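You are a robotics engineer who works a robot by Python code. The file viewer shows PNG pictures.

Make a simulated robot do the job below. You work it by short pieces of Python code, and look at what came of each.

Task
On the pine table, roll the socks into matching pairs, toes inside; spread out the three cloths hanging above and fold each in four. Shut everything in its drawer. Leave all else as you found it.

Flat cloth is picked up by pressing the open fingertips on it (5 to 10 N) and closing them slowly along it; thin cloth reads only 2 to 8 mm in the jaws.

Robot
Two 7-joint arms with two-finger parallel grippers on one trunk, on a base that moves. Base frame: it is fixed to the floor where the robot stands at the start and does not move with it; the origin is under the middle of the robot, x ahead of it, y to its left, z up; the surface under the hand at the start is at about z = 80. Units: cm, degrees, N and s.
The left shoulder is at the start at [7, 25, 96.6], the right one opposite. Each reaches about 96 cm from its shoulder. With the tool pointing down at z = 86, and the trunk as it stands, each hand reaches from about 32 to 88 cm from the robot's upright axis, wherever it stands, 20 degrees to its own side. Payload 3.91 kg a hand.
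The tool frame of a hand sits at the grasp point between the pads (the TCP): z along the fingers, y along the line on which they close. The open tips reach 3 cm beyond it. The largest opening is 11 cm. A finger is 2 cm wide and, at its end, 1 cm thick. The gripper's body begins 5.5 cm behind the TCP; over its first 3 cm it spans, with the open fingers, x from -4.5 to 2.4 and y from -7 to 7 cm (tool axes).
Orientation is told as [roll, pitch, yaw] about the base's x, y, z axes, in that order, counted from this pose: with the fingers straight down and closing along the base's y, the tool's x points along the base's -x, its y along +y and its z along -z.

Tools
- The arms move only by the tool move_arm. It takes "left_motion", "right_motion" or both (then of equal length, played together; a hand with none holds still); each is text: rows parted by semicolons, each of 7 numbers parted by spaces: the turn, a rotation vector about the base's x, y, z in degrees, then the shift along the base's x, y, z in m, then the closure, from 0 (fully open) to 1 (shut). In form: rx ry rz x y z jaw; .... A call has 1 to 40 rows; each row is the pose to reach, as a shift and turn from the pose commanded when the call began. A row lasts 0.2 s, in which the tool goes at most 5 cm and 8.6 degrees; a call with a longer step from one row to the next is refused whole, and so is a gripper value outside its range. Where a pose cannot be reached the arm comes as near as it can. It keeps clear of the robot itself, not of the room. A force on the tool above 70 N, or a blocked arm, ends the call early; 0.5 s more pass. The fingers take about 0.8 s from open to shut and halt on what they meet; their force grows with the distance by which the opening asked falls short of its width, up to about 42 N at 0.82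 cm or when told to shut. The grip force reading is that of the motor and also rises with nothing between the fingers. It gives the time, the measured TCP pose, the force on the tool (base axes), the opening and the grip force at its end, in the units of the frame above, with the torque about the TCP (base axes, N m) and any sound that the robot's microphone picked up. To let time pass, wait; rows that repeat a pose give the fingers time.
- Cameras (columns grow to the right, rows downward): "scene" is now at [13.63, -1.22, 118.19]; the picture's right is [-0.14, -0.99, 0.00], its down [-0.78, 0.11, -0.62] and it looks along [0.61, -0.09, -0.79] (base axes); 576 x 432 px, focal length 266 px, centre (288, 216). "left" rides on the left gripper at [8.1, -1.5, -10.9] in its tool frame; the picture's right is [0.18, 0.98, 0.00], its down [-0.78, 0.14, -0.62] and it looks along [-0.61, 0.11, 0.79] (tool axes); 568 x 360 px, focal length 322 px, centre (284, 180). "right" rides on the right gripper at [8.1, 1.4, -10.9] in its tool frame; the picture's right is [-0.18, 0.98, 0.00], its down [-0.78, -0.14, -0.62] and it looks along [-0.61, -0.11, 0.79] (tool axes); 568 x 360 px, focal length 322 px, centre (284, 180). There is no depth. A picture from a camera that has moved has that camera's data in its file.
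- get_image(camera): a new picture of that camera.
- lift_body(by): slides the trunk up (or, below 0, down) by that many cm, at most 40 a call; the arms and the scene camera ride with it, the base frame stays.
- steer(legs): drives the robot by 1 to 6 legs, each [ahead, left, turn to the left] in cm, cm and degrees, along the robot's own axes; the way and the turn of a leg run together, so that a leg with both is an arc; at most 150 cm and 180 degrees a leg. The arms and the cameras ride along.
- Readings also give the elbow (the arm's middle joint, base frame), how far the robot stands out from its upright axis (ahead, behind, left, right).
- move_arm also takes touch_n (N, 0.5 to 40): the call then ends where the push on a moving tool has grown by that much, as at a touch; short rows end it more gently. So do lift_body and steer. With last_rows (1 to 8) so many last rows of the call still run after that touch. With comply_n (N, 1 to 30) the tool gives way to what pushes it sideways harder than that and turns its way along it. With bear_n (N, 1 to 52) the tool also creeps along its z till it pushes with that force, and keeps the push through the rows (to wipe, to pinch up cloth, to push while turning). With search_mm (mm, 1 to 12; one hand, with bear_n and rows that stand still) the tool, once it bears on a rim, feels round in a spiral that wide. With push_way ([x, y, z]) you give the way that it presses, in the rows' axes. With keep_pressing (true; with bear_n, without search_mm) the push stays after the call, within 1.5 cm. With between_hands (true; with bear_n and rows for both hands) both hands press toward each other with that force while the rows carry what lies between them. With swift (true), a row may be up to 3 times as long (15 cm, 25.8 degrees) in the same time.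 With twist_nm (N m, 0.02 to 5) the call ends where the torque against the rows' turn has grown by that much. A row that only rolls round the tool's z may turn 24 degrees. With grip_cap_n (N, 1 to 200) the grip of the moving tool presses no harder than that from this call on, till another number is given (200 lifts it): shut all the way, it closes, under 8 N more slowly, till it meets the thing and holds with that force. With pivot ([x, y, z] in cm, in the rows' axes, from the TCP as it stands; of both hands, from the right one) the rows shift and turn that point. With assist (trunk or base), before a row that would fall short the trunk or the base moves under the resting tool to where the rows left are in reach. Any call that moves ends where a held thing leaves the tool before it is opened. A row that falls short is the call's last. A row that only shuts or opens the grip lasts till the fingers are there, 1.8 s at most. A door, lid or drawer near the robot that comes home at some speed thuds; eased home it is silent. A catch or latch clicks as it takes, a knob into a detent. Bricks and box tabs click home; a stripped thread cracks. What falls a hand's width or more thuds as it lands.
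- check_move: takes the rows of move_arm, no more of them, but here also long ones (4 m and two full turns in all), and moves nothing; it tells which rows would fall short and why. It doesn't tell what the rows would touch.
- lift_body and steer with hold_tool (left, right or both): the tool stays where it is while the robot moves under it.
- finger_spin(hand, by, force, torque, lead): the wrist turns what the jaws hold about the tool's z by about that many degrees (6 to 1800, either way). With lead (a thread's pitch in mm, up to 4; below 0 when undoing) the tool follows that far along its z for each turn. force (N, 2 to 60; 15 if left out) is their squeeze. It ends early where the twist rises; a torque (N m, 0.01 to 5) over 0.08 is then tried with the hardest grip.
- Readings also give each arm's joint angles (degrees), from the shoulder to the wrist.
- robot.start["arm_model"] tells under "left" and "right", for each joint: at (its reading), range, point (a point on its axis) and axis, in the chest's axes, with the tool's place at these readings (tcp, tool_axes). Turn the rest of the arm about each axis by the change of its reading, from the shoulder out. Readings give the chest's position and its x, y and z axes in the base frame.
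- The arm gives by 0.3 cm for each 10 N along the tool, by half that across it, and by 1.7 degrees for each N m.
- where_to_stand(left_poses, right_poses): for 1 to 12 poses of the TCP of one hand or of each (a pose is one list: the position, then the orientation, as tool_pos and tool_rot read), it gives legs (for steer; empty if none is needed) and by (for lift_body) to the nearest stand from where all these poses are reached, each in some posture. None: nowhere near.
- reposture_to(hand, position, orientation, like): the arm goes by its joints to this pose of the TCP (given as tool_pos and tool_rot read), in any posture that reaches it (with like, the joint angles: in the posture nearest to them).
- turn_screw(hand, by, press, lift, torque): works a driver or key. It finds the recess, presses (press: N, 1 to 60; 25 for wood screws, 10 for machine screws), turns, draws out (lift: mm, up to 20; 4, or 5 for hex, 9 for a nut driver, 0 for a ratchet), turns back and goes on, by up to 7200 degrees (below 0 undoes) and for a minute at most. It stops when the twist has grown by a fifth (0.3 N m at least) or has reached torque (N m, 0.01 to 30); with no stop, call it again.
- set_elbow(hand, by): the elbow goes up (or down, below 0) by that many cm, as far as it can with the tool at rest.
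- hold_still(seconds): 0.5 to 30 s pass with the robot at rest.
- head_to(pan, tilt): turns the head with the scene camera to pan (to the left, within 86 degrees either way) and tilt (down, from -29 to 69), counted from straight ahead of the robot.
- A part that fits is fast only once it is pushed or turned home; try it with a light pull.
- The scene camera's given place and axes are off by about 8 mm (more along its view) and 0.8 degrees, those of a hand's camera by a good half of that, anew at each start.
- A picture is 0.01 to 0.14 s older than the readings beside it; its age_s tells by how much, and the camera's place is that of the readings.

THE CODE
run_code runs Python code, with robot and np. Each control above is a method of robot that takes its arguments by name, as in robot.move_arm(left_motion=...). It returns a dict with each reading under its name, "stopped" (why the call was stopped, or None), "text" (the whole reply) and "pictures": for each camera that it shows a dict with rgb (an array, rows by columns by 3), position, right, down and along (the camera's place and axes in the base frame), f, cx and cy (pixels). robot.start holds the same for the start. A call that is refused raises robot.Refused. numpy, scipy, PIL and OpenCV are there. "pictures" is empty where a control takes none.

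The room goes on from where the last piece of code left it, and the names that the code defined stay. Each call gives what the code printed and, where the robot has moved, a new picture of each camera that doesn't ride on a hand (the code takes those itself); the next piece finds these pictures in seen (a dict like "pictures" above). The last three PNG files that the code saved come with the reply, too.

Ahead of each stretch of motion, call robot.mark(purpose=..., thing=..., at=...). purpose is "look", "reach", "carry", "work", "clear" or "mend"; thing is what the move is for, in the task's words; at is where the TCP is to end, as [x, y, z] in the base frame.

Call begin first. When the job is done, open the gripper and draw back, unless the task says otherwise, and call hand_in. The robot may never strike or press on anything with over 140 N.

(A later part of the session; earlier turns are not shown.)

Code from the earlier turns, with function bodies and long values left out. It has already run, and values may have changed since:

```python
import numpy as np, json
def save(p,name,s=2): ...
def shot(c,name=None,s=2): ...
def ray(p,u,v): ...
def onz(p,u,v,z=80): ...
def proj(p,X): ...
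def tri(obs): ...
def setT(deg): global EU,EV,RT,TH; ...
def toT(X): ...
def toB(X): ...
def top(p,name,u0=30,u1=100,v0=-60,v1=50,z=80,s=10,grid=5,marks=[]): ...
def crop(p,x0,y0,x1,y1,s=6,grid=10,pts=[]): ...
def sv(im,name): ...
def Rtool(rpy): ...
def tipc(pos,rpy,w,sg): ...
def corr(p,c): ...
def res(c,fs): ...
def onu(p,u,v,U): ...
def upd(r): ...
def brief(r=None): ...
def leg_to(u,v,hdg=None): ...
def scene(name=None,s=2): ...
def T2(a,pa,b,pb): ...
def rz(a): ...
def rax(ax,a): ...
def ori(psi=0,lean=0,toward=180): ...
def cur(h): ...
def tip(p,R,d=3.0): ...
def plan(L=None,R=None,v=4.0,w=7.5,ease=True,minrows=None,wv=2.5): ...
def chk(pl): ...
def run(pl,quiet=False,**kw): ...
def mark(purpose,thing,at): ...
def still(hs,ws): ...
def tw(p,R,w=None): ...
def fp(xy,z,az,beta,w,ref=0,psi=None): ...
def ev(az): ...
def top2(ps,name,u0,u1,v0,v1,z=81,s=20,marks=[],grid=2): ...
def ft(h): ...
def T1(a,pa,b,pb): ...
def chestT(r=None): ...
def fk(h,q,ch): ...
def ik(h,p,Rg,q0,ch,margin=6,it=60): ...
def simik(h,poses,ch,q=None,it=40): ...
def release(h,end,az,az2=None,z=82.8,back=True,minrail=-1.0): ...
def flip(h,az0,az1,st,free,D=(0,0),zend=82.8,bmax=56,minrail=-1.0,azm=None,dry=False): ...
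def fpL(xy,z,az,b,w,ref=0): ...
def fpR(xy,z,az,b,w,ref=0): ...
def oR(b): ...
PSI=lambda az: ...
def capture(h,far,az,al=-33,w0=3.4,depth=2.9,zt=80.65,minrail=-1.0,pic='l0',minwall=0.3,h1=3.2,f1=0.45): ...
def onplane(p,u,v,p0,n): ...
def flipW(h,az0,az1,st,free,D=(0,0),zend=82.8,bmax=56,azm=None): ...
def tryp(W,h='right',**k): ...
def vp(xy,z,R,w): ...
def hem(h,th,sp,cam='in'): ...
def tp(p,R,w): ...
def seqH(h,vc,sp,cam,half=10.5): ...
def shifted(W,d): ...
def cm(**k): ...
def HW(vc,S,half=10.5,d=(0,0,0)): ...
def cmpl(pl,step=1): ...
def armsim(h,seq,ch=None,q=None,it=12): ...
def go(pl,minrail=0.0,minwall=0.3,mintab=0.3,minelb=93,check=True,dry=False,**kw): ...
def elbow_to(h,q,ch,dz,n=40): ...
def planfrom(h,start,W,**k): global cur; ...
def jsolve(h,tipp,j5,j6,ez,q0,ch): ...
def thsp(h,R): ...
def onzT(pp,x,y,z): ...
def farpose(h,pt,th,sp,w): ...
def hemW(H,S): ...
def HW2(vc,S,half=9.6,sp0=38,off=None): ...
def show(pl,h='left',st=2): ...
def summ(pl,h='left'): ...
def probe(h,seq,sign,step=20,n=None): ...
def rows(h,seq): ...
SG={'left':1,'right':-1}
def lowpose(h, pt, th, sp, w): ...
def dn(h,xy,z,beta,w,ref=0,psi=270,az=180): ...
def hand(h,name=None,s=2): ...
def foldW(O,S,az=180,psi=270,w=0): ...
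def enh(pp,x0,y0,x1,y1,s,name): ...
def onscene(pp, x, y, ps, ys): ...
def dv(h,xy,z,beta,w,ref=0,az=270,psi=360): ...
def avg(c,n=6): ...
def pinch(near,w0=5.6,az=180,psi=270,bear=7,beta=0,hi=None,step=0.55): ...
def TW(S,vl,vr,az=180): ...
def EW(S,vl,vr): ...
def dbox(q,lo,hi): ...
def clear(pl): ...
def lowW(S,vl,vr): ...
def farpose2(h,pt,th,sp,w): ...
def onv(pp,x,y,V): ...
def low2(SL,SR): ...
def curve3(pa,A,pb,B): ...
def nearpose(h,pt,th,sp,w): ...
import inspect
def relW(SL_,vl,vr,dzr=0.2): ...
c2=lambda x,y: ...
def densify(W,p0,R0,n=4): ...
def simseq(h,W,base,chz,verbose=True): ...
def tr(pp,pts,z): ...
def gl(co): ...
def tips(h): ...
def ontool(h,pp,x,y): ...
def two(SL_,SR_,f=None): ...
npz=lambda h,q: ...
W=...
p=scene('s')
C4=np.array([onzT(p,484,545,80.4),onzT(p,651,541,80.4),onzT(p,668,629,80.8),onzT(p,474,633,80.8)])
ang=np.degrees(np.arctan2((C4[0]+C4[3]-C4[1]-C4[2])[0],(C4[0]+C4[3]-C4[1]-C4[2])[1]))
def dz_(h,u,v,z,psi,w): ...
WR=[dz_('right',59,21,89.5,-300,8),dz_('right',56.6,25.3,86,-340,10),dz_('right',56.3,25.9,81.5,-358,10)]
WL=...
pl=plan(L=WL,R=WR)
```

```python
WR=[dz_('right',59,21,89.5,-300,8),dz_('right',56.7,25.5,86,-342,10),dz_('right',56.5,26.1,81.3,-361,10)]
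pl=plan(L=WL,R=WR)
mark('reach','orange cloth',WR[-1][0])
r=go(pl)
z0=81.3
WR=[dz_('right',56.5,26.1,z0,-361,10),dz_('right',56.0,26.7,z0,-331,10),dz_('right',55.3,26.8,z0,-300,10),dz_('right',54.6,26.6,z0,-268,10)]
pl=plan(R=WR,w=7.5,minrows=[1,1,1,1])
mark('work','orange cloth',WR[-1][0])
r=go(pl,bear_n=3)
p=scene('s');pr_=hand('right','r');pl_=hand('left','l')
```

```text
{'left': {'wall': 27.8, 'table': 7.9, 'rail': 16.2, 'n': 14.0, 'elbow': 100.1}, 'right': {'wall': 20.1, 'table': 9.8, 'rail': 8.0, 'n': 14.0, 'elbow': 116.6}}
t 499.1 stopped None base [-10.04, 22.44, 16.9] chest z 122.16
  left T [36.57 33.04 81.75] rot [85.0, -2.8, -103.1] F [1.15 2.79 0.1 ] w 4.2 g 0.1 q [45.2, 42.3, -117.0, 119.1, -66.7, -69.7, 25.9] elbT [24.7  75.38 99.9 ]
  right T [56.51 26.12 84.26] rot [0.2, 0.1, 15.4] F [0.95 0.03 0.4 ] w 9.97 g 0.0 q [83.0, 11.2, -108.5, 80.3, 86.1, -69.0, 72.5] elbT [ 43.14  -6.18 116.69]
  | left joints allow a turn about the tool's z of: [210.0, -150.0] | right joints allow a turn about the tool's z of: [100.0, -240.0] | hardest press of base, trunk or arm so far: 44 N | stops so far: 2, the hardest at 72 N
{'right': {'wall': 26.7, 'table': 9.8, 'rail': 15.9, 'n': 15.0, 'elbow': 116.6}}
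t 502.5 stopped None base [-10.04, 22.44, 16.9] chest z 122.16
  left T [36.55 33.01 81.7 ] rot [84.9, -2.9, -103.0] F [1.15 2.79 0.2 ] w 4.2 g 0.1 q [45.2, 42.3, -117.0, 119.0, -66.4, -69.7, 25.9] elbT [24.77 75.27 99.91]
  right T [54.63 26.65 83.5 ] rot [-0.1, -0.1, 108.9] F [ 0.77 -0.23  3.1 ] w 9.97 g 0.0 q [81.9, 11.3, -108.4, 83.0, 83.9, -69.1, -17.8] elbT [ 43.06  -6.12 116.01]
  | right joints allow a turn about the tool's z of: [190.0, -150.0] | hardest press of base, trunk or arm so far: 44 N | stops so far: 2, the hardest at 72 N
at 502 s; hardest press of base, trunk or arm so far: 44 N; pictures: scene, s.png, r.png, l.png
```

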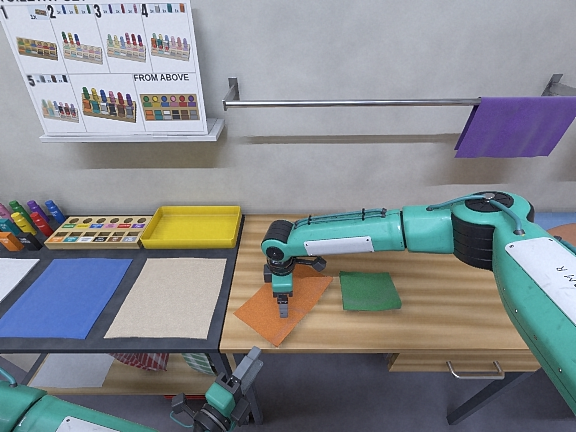

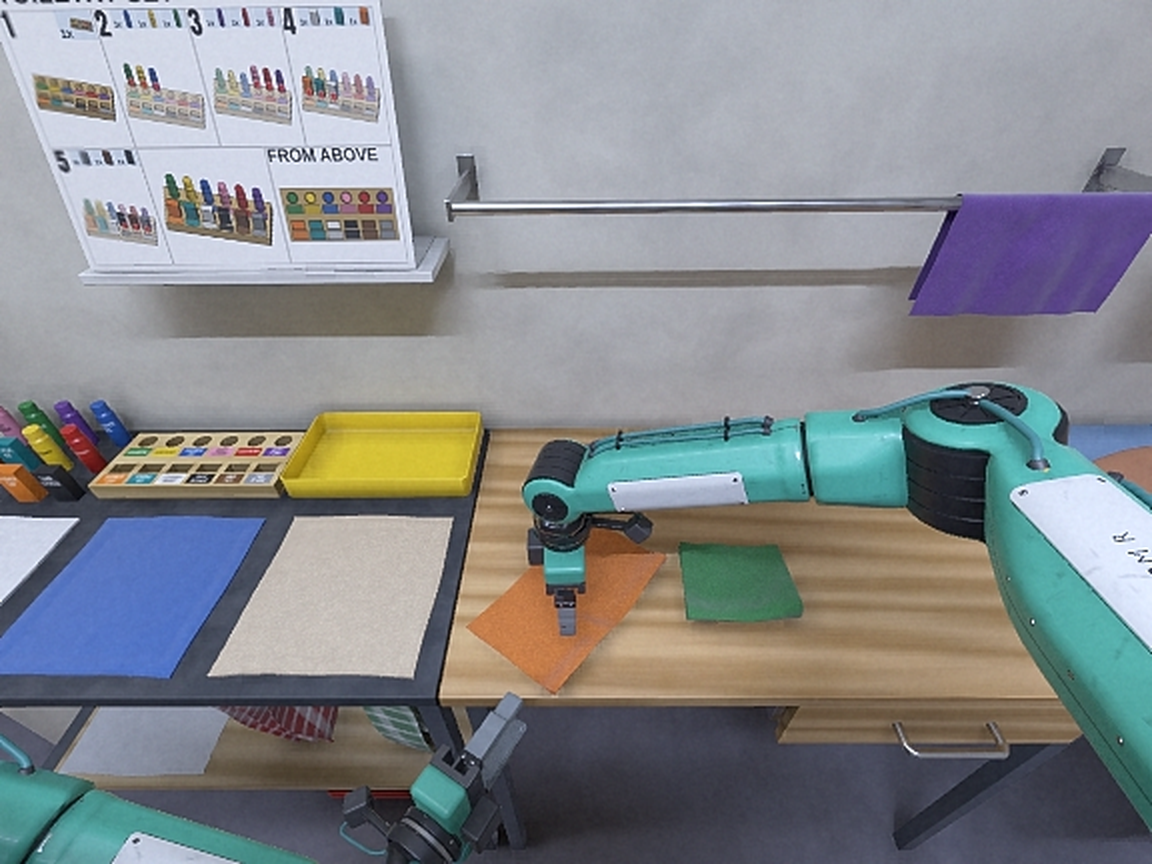

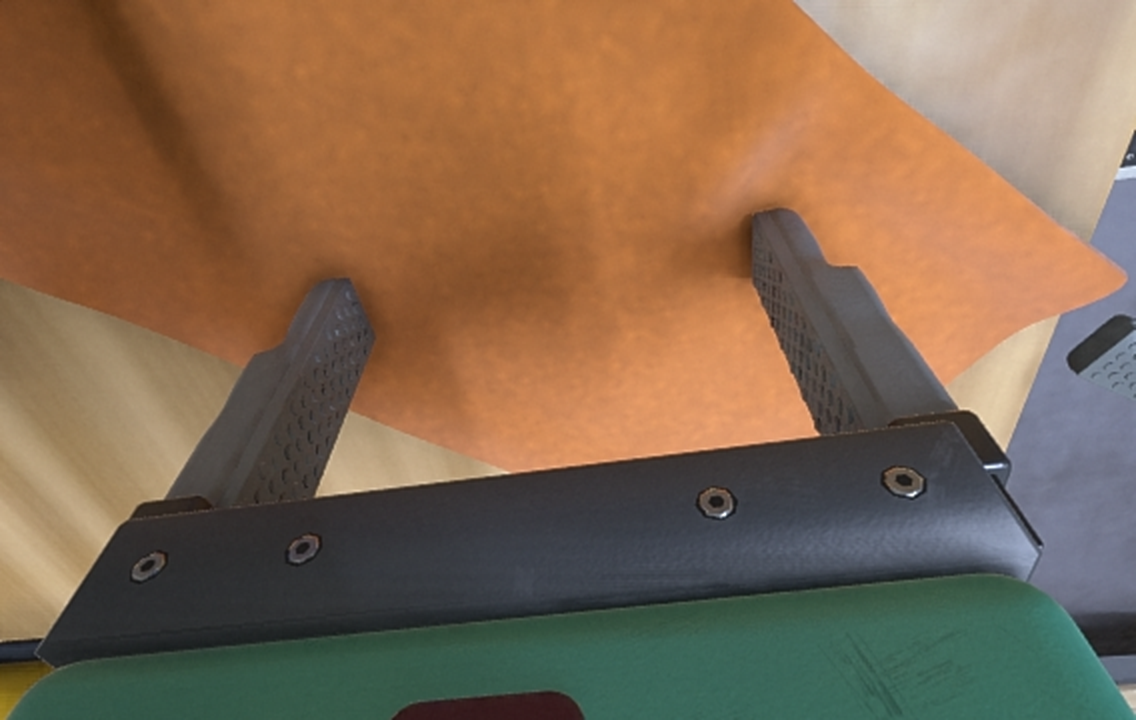

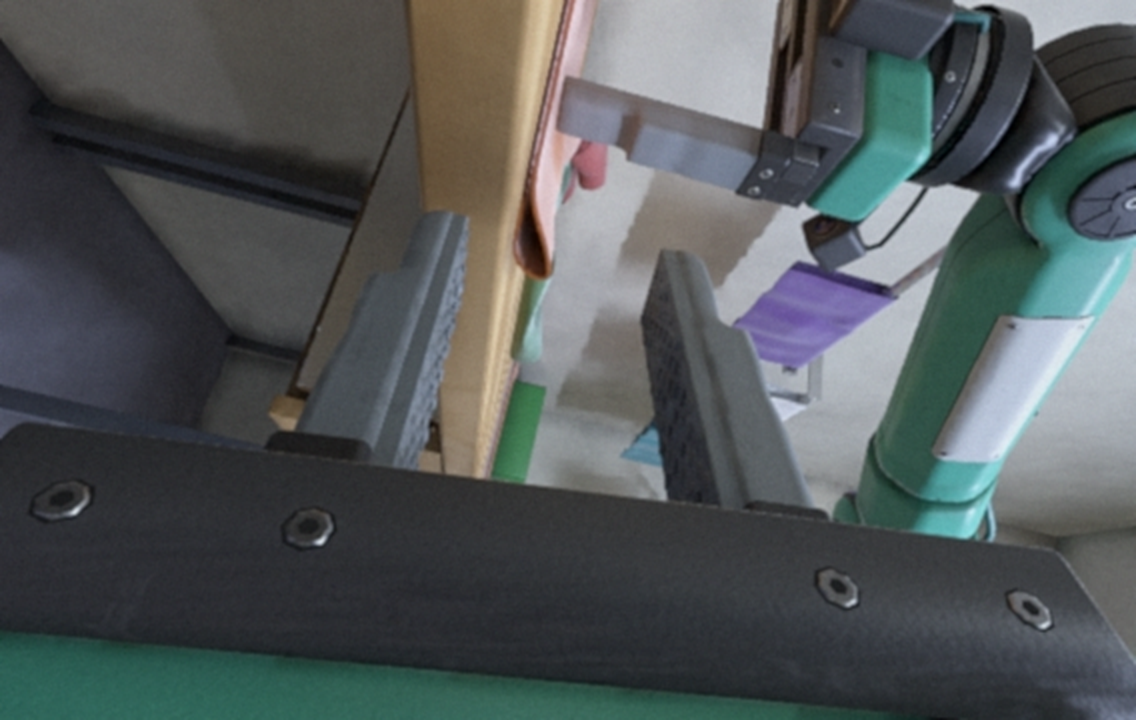

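```python
A=onzT(p,469,626,80.4);B=onzT(p,556,691,80.8);C=onzT(p,665,555,80.8);print(A,B,C,'centre',(A+C)/2)
az1=np.degrees(np.arctan2((B-C)[1],(B-C)[0]));az2=np.degrees(np.arctan2((A-B)[1],(A-B)[0]))+90;print(az1,az2,np.linalg.norm(B-C),np.linalg.norm(A-B))
print(onzT(pr_,1128,277,80.8),onzT(pr_,795,0,80.8),onzT(pr_,0,280,80.4),onzT(pr_,510,471,80.4),ft('right'))
```

```text
[50.11 38.72 80.4 ] [41.57 27.11 80.8 ] [61.   11.91 80.8 ] centre [55.55 25.31 80.6 ]
141.96409073724203 143.66281212548446 24.669108212499292 14.418172561042539
[40.83 28.26 80.8 ] [49.32 21.1  80.8 ] [68.33 24.66 80.4 ] [56.96 33.31 80.4 ] [54.64 26.65 80.5 ]
at 502 s; hardest press of base, trunk or arm so far: 44 N; pictures: none, as the robot has not moved
```

```python
z0=80.5
WR=[dz_('right',54.5,26.6,z0,-249,10),dz_('right',54.2,26.5,z0,-229.5,10)]
pl=plan(R=WR,w=7.5)
r=go(pl,bear_n=3)
p=scene('s');pr_=hand('right','r');pl_=hand('left','l')
```

```text
{'right': {'wall': 27.5, 'table': 9.0, 'rail': 18.0, 'n': 7.0, 'elbow': 115.9}}
t 504.2 stopped None base [-10.04, 22.44, 16.9] chest z 122.16
  left T [36.56 33.01 81.7 ] rot [84.9, -2.9, -103.0] F [1.31 2.63 0.2 ] w 4.2 g 0.1 q [45.2, 42.3, -117.0, 119.0, -66.4, -69.7, 25.9] elbT [24.77 75.27 99.91]
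  right T [54.24 26.44 83.5 ] rot [-0.3, 0.0, 147.1] F [ 1.3  -0.18  2.4 ] w 10.0 g 0.4 q [81.9, 11.8, -108.5, 84.2, 83.4, -68.9, -55.3] elbT [ 42.96  -6.53 116.01]
  | right joints allow a turn about the tool's z of: [230.0, -110.0] | hardest press of base, trunk or arm so far: 44 N | stops so far: 2, the hardest at 72 N
at 504 s; hardest press of base, trunk or arm so far: 44 N; pictures: scene, s.png, r.png, l.png
```

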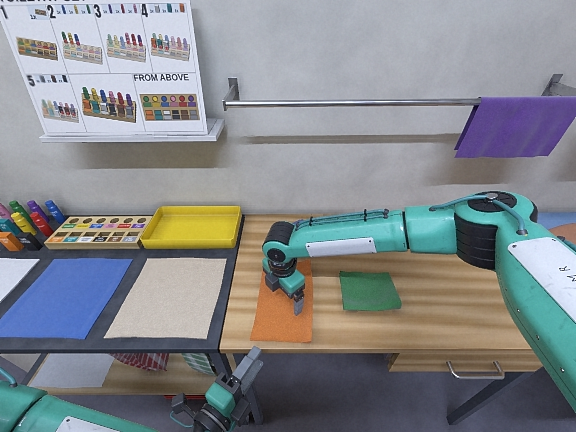

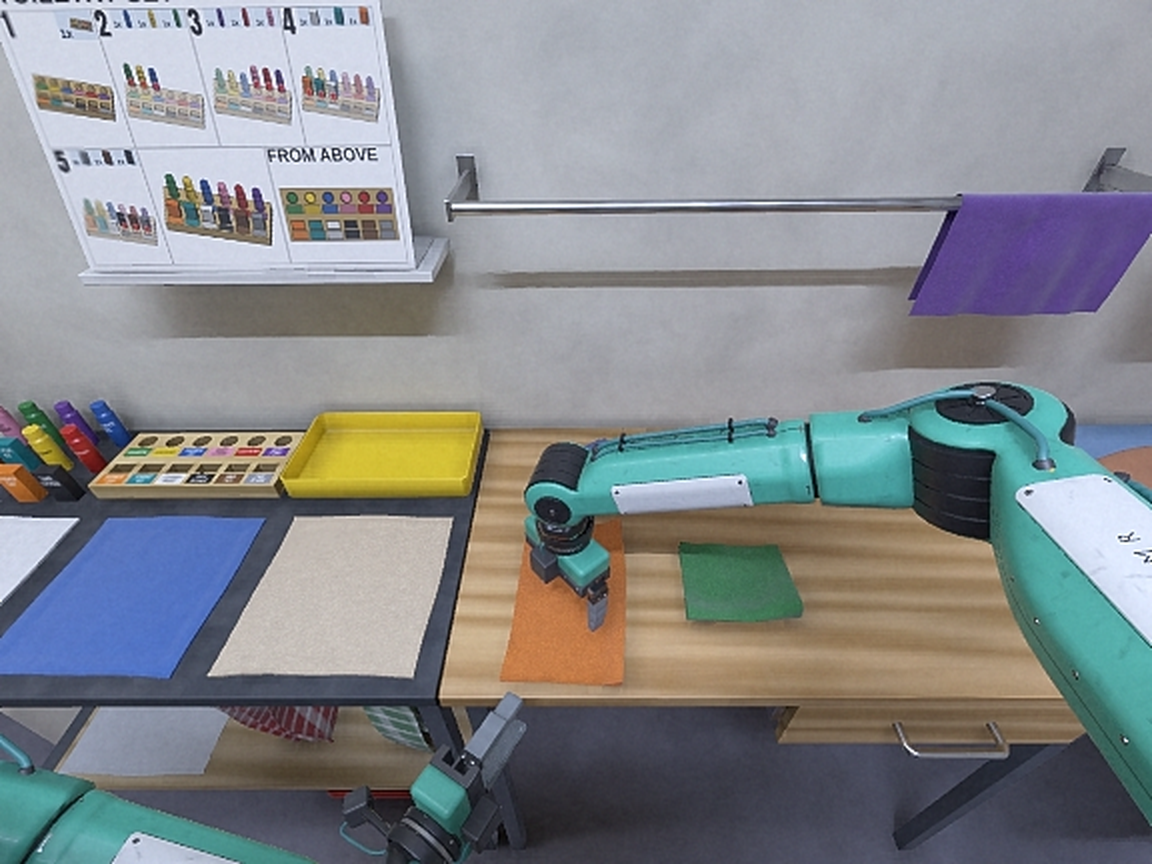

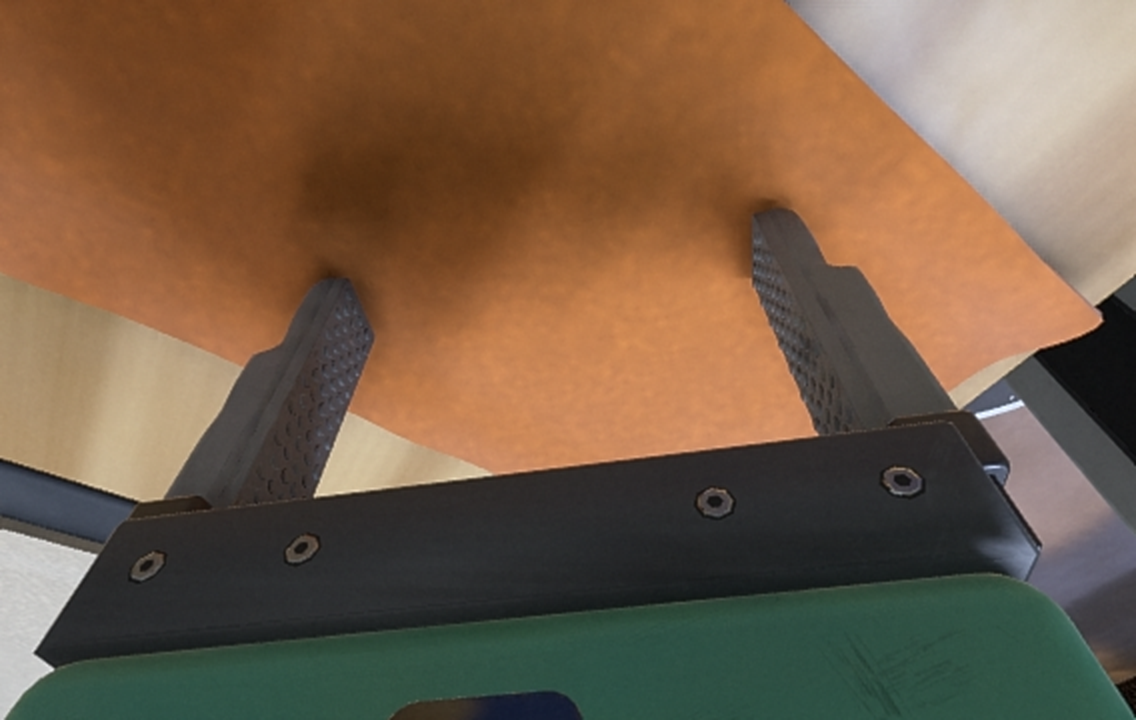

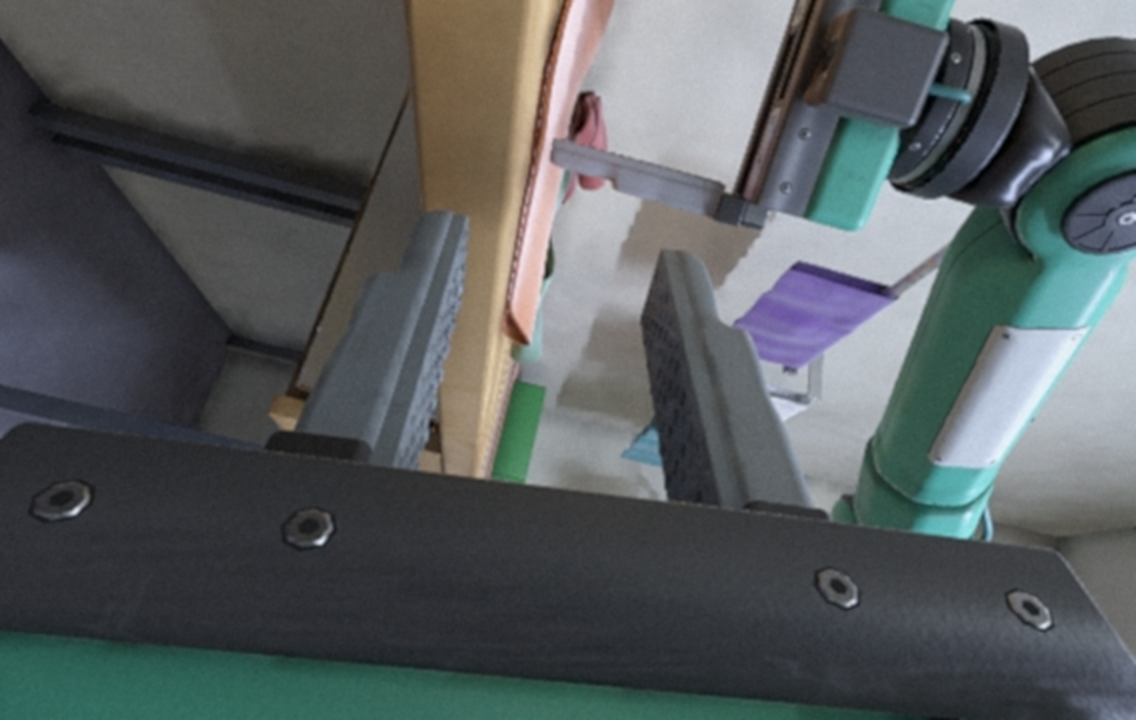

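```python
A=onzT(p,501,679,80.4);B=onzT(p,622,682,80.8);print(A,B,onzT(p,623,525,80.8),onzT(p,528,540,80.4),onzT(pr_,1102,318,80.8))
vL=A[1]+0.55-2.5
a=farpose2('left',(40.05,vL,79.2),-5,31,3.6)
r=go(plan(L=[a],v=1.5),quiet=True)
du=(A[0]+B[0])/2-37.8;print(du,vL)
WR=[dz_('right',54.24-du,26.44,80.5,-229.5,10)]
mark('work','orange cloth',WR[-1][0])
r=go(plan(R=WR,v=1.3),bear_n=3)
p=scene('s');pl_=hand('left','l')
```

```text
[43.19 33.77 80.4 ] [42.62 19.31 80.8 ] [66.65 17.62 80.8 ] [64.15 32.04 80.4 ] [41.87 20.13 80.8 ]
{'left': {'wall': 55.6, 'table': 6.6, 'rail': 46.9, 'n': 2.0, 'elbow': 100.1}}
5.105000000000004 31.82
{'right': {'wall': 28.2, 'table': 9.0, 'rail': 19.0, 'n': 5.0, 'elbow': 115.9}}
t 506.6 stopped None base [-10.04, 22.44, 16.9] chest z 122.16
  left T [37.7  33.44 81.24] rot [85.6, -2.6, -104.3] F [1.6  3.59 0.3 ] w 3.6 g 0.1 q [46.1, 42.9, -116.9, 117.2, -67.9, -67.4, 28.4] elbT [ 24.88  75.62 100.4 ]
  right T [49.13 26.48 83.49] rot [0.1, 0.2, 147.4] F [1.72 0.53 3.4 ] w 10.0 g 0.4 q [81.8, 13.4, -109.3, 93.3, 80.0, -69.7, -47.3] elbT [ 42.81  -7.62 116.01]
  | right joints allow a turn about the tool's z of: [250.0, -120.0] | hardest press of base, trunk or arm so far: 44 N | stops so far: 2, the hardest at 72 N
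at 507 s; hardest press of base, trunk or arm so far: 44 N; pictures: scene, s.png, l.png
```

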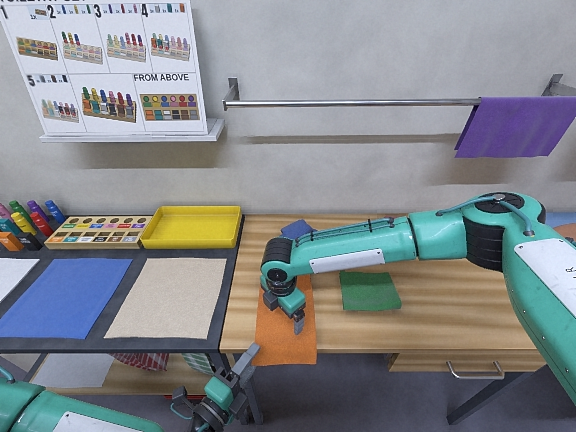

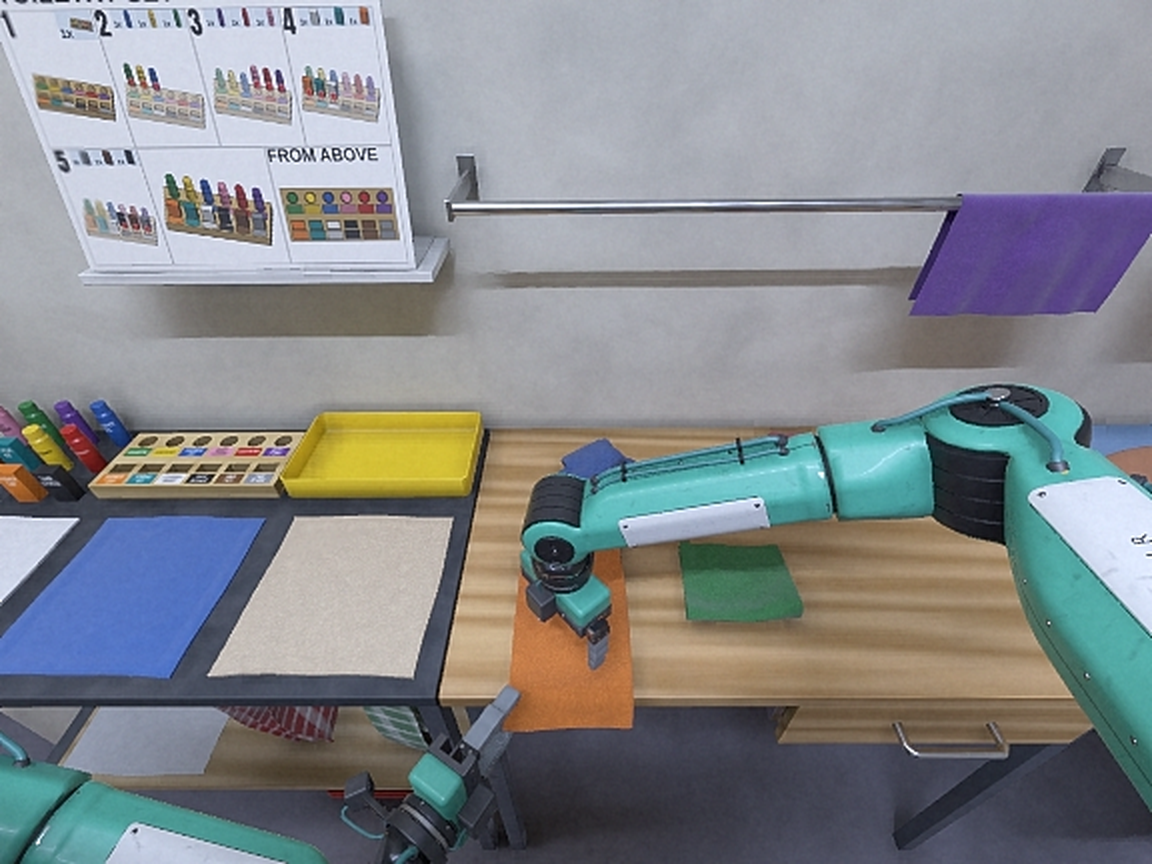

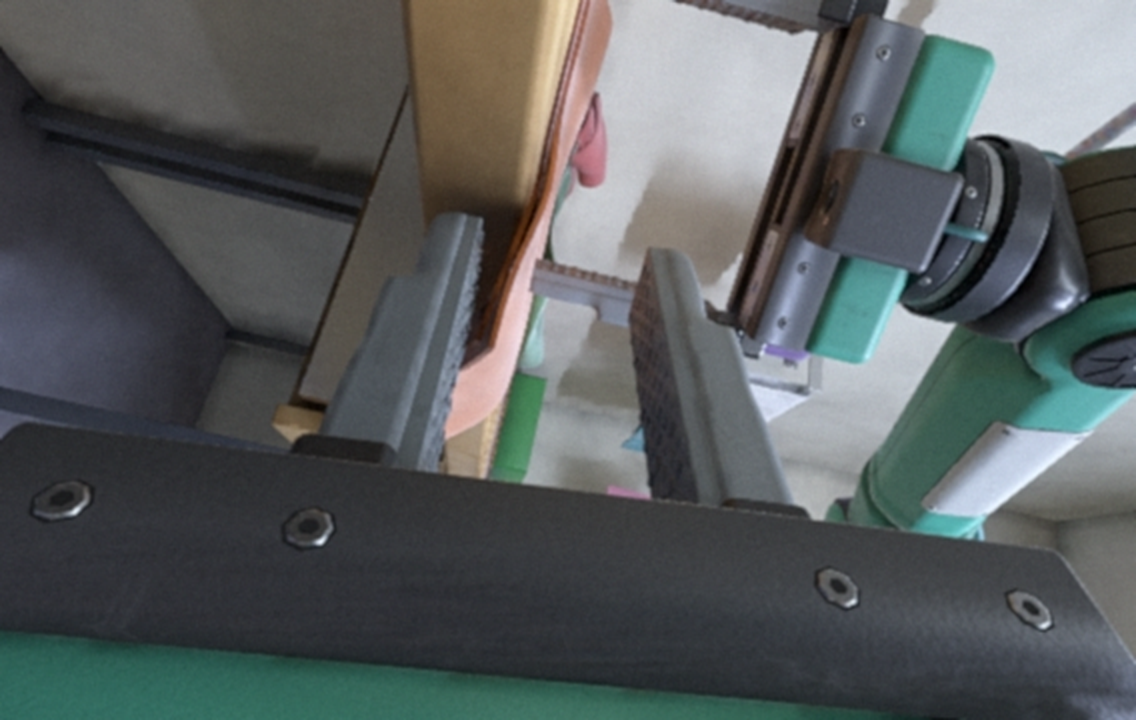

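```python
print('L edge',onzT(p,511,680,80.4),onzT(p,514,620,80.4),onzT(p,519,575,80.4),'R edge',onzT(p,632,695,80.6),onzT(p,624,555,80.6))
print('end',onzT(p,520,731,79.4),onzT(p,575,728,79),onzT(p,632,727,78.6),onzT(p,632,727,79.6))
print('Lcam corner',onv(pl_,492,345,33.2),'far corner',onv(pl_,447,437,19))
sv(crop(p,235,330,335,380,s=10),'c')
```

```text
L edge [43.06 32.57 80.4 ] [50.95 32.94 80.4 ] [57.93 32.88 80.4 ] R edge [41.19 18.24 80.6 ] [61.18 17.84 80.6 ]
end [37.74 31.12 79.4 ] [38.21 24.89 79.  ] [38.47 18.33 78.6 ] [38.08 18.42 79.6 ]
Lcam corner [37.38 33.2  79.93] far corner [38.38 19.   78.55]
at 507 s; hardest press of base, trunk or arm so far: 44 N; pictures: c.png
```

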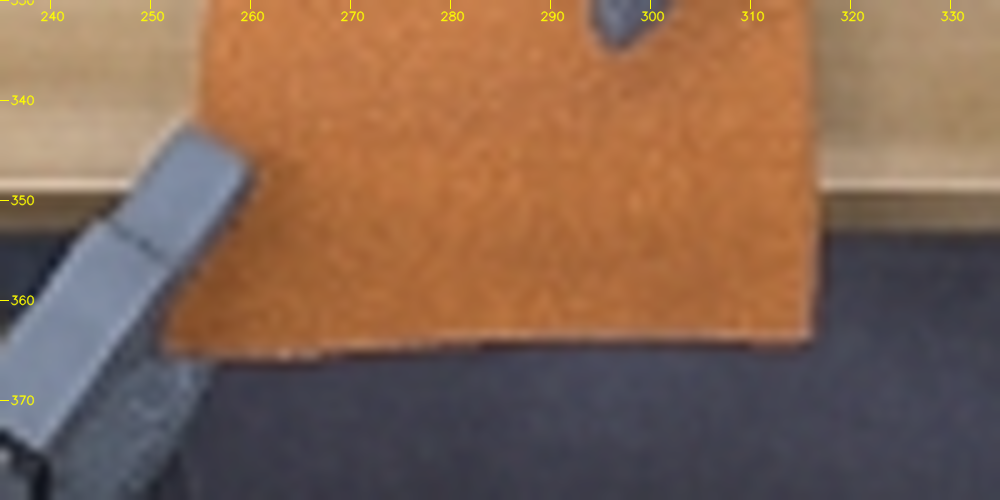

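```python
f2=lambda h,q: farpose2(h,q[:3],*q[3:])
WL=[f2('left',q) for q in[(40.05,31.0,79.2,-5,31,3.4),(40.05,30.8,80.1,-5,31,1.8),(40.0,30.8,80.45,-5,31,0),(40.0,30.8,80.45,-5,31,0),(40.0,30.8,80.45,-5,31,0),(40.0,30.8,80.45,-5,31,0)]]
WR=[dz_('right',49.2,26.0,83.5,-233,9.6),f2('right',(43,22,88.5,-75,10,6.5)),f2('right',(38.5,21,86,-38,24,5.2)),f2('right',(36.4,20.9,81,-14,30,5)),f2('right',(36.6,21.0,77.0,-6,31,5)),f2('right',(39.7,21.2,77.0,-5,31,4.8))]
pl=plan(L=WL,R=WR,minrows=[1.2,1,1,1,1.5,1.5])
for q in pl['right']: print(np.round(q[0]+3*q[1][:,2]+q[1][:,1]*q[2]/2,1),end=' ')
print(summ(pl,'right'),[round(o[0][5]) for o in armsim('right',pl['right'])])
go(pl,dry=True)
```

```text
[45.4 23.2 82. ] [45.4 23.2 83.9] [45.2 23.2 85.2] [44.8 22.9 86.4] [44.2 22.6 87.4] [43.7 22.2 88.1] [43.1 22.  88.5] [42.6 21.8 88.3] [41.9 21.5 87.9] [41.  21.3 87.5] [40.  21.1 87. ] [39.1 21.  86.4] [38.4 21.  85.9] [37.5 20.9 84.8] [36.8 20.9 83.3] [36.4 20.9 81.5] [36.5 20.9 78.9] [36.6 21.  77. ] [38.4 21.1 77. ] [39.7 21.2 77. ] end q [  54.   32. -129.  113.  -61.  -79.   32.] elb 100..119 j5 -62..82 maxstep 14 err 0.0 [-71, -71, -70, -69, -68, -68, -68, -68, -68, -69, -72, -74, -76, -78, -79, -80, -81, -82, -80, -79]
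{'left': {'wall': 55.5, 'table': 6.6, 'rail': 46.9, 'n': 20.0, 'elbow': 99.5}, 'right': {'wall': 32.7, 'table': 6.9, 'rail': 21.5, 'n': 20.0, 'elbow': 99.8}}
every row is in reach
at 507 s; hardest press of base, trunk or arm so far: 44 N; pictures: scene
```

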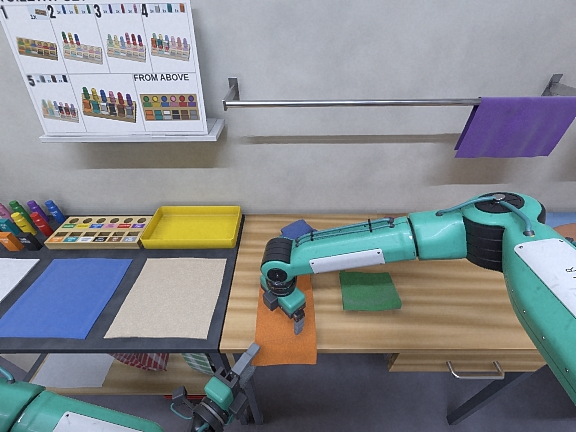

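```python
mark('reach','orange cloth',WR[-1][0])
r=go(pl)
p=scene('s');pl_=hand('left','l');pr_=hand('right','r')
```

```text
{'left': {'wall': 55.5, 'table': 6.6, 'rail': 46.9, 'n': 20.0, 'elbow': 99.5}, 'right': {'wall': 32.7, 'table': 6.9, 'rail': 21.5, 'n': 20.0, 'elbow': 99.8}}
t 511.1 stopped None base [-10.04, 22.44, 16.8] chest z 122.21
  left T [37.44 32.23 80.8 ] rot [85.7, -2.5, -104.1] F [0.79 3.31 0.1 ] w 0.25 g 41.8 q [44.9, 41.0, -116.2, 116.1, -67.5, -68.2, 27.4] elbT [25.08 74.54 99.37]
  right T [37.22 19.6  79.58] rot [-85.6, -2.8, 137.7] F [0.32 0.01 0.4 ] w 4.78 g 0.0 q [48.6, 34.7, -122.3, 113.5, -64.2, -74.2, 28.8] elbT [ 28.59 -21.63  99.1 ]
  | left joints allow a turn about the tool's z of: [210.0, -150.0] | right joints allow a turn about the tool's z of: [150.0, -210.0] | hardest press of base, trunk or arm so far: 44 N | stops so far: 2, the hardest at 72 N
at 511 s; hardest press of base, trunk or arm so far: 44 N; pictures: scene, s.png, l.png, r.png
```

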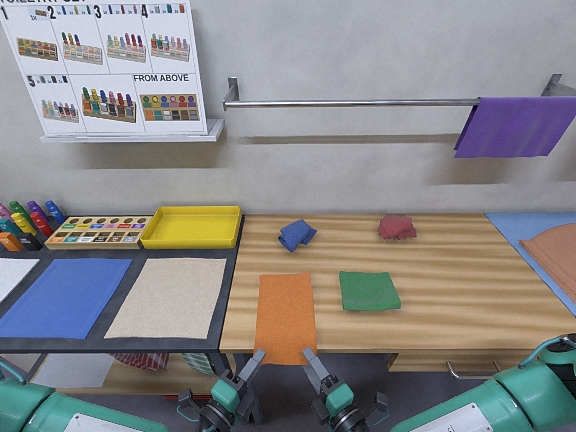

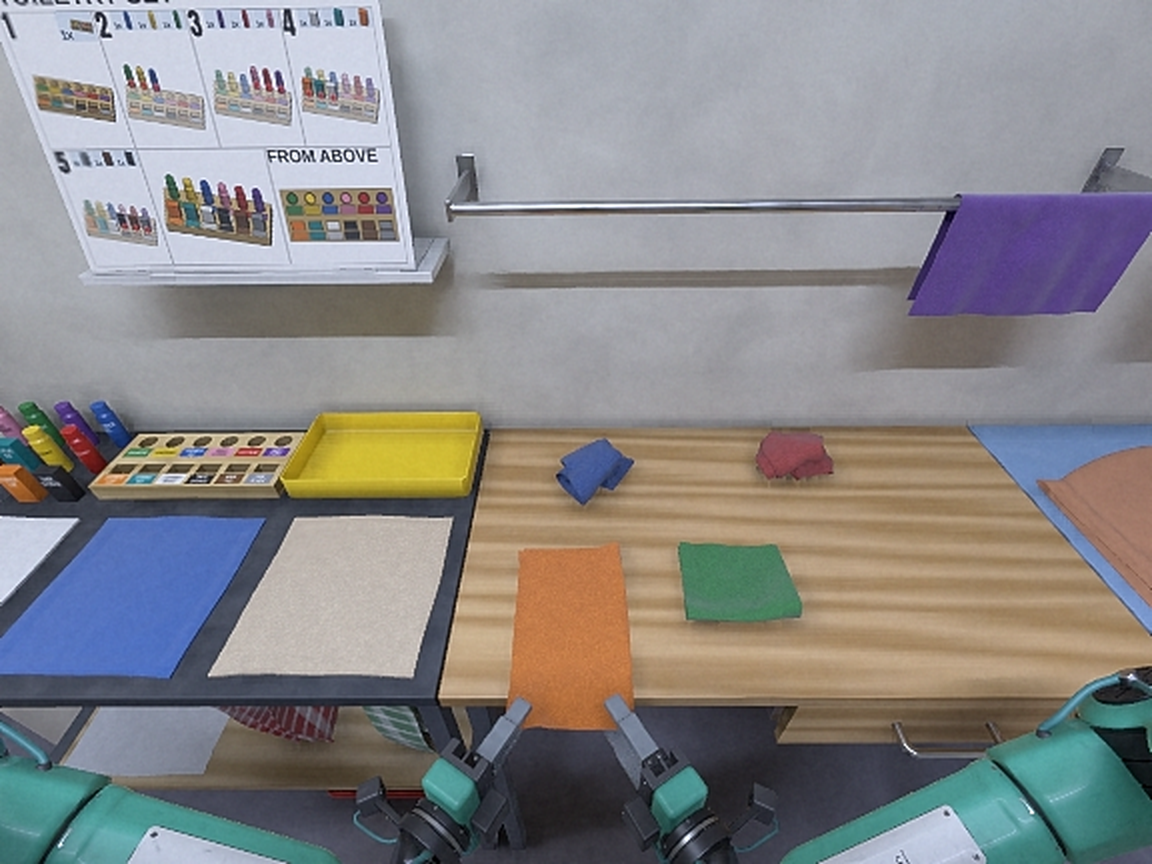

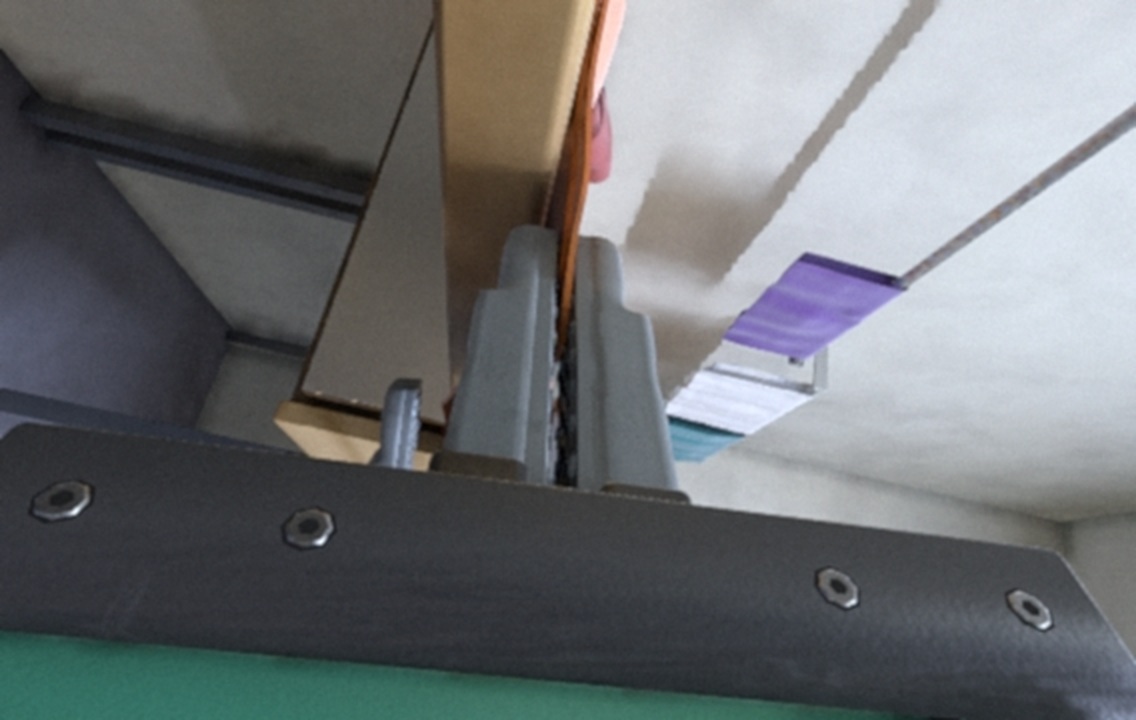

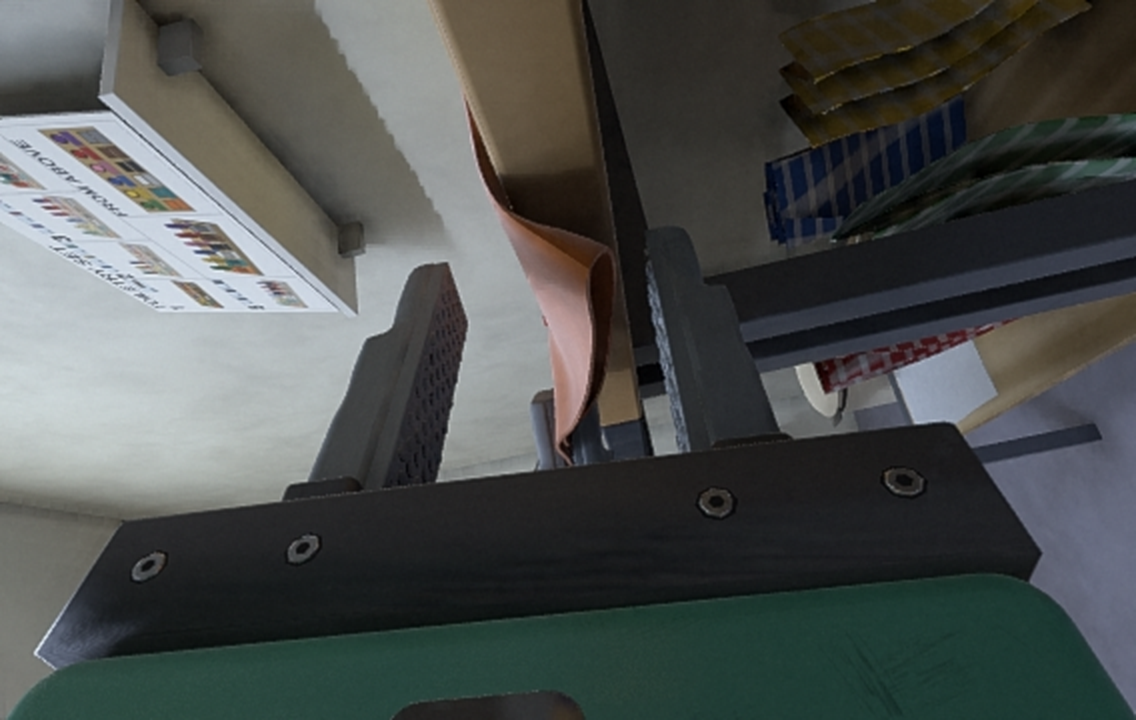

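```python
WR=[f2('right',q) for q in[(39.95,21.2,78.0,-5,31,4.2),(39.8,21.2,79.2,-5,31,3.2),(40.05,21.2,80.2,-5,31,2.0),(40.0,21.2,80.45,-5,31,0.4),(39.95,21.2,80.65,-5,31,0)]]
pl=plan(R=WR,v=1.2,minrows=[1,1,1,1,1])
r=go(pl)
p=scene();pr_=hand('right','r')
sv(crop(p,235,330,335,380,s=10),'c')
print('far',onzT(p,519,549,80.5),onzT(p,620,545,80.8))
```

```text
{'right': {'wall': 55.7, 'table': 6.7, 'rail': 47.0, 'n': 6.0, 'elbow': 99.4}}
t 517.4 stopped None base [-10.04, 22.44, 16.9] chest z 122.24
  left T [37.44 32.23 80.8 ] rot [85.7, -2.5, -104.1] F [0.76 3.22 0.2 ] w 0.25 g 41.8 q [44.9, 41.0, -116.2, 116.1, -67.5, -68.2, 27.4] elbT [25.08 74.54 99.37]
  right T [37.42 19.68 80.89] rot [-85.7, -2.6, 137.7] F [0.63 0.02 0.5 ] w 0.33 g 6.7 q [49.8, 35.1, -122.3, 115.4, -63.1, -74.5, 27.6] elbT [ 29.02 -21.86  99.7 ]
  | right joints allow a turn about the tool's z of: [150.0, -210.0] | hardest press of base, trunk or arm so far: 44 N | stops so far: 2, the hardest at 72 N
far [62.44 33.22 80.5 ] [62.87 18.26 80.8 ]
at 517 s; hardest press of base, trunk or arm so far: 44 N; pictures: scene, r.png, c.png
```

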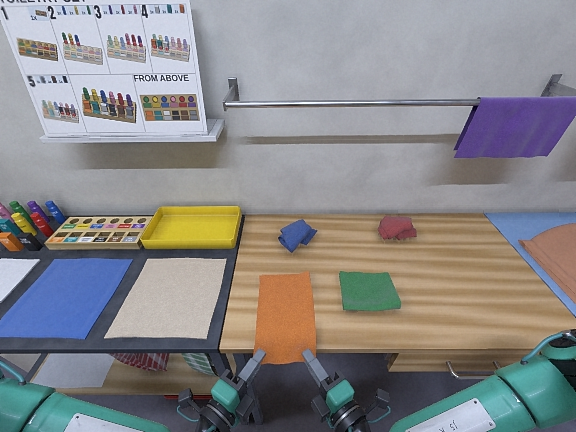

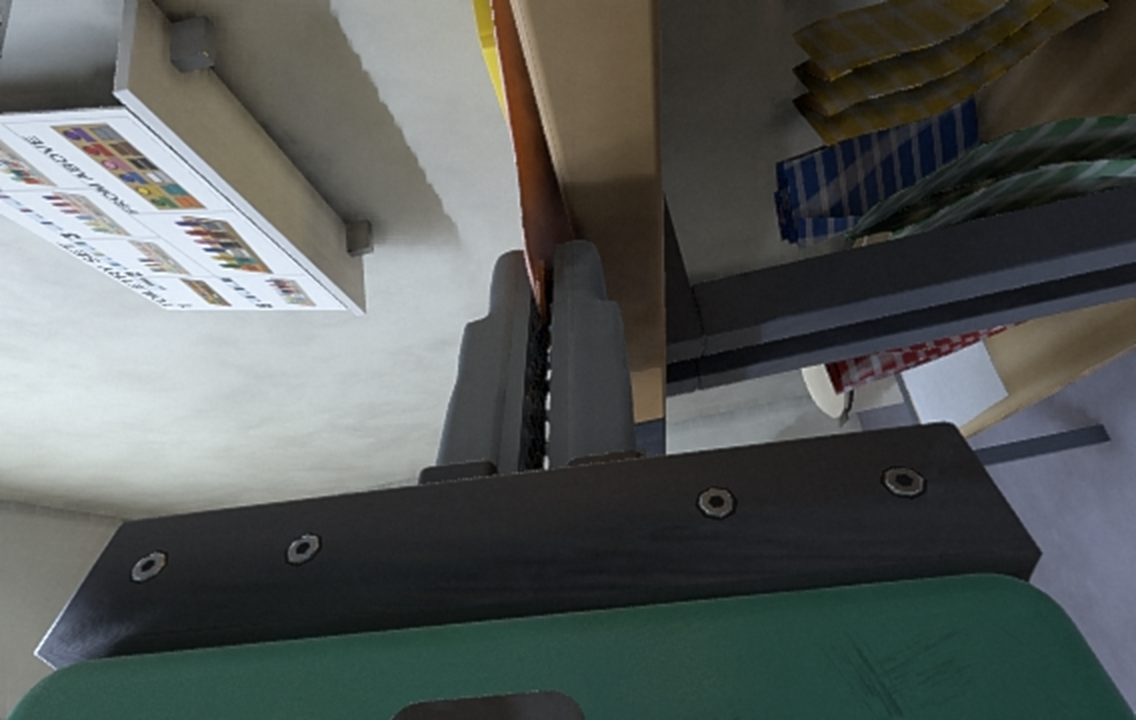

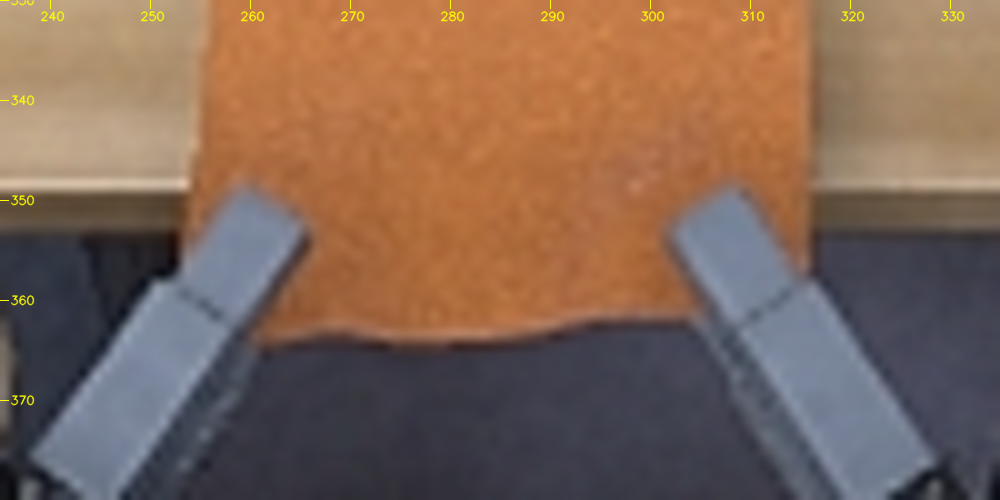

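```python
S=[(41,83.3,-14,31,0,0),(44,86.7,-33,30,0,0),(47.3,89,-55,29,0,0.05),(50.5,89.5,-76,28,0,0.1),(54,87.3,-93,28,0,0.1),(57.6,84.2,-105,28,0,0.1)]
W=EW(S,30.85,21.2);pl=plan(**W,v=3.0)
print(summ(pl,'left'));print(summ(pl,'right'))
mark('work','orange cloth',W['L'][-1][0])
r=go(pl)
p=scene('s');pl_=hand('left','l');pr_=hand('right','r')
```

```text
end q [  84.   27. -111.   77.  125.  -57.  -52.] elb 101..125 j5 -61..125 maxstep 20 err 0.0
end q [  85.   24. -113.   77.  126.  -55.  -51.] elb 101..127 j5 -57..126 maxstep 21 err 0.0
{'left': {'wall': 22.4, 'table': 6.4, 'rail': 10.4, 'n': 15.0, 'elbow': 100.7}, 'right': {'wall': 22.4, 'table': 6.4, 'rail': 10.4, 'n': 15.0, 'elbow': 101.1}}
t 521.1 stopped None base [-10.04, 22.44, 16.9] chest z 122.33
  left T [58.28 32.33 86.73] rot [-16.4, -26.9, -65.8] F [0.42 0.71 1.8 ] w 0.25 g 41.3 q [84.8, 27.6, -111.1, 79.0, 123.6, -55.8, -51.3] elbT [ 39.73  66.6  118.3 ]
  right T [58.3  19.64 86.8 ] rot [17.0, -27.2, 99.0] F [0.35 0.83 0.3 ] w 0.33 g 6.7 q [84.8, 25.1, -111.3, 78.0, 124.4, -55.1, -49.8] elbT [ 40.75 -15.57 118.29]
  | left joints allow a turn about the tool's z of: [120.0, -240.0] | right joints allow a turn about the tool's z of: [240.0, -130.0] | hardest press of base, trunk or arm so far: 44 N | stops so far: 2, the hardest at 72 N
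at 521 s; hardest press of base, trunk or arm so far: 44 N; pictures: scene, s.png, l.png, r.png
```

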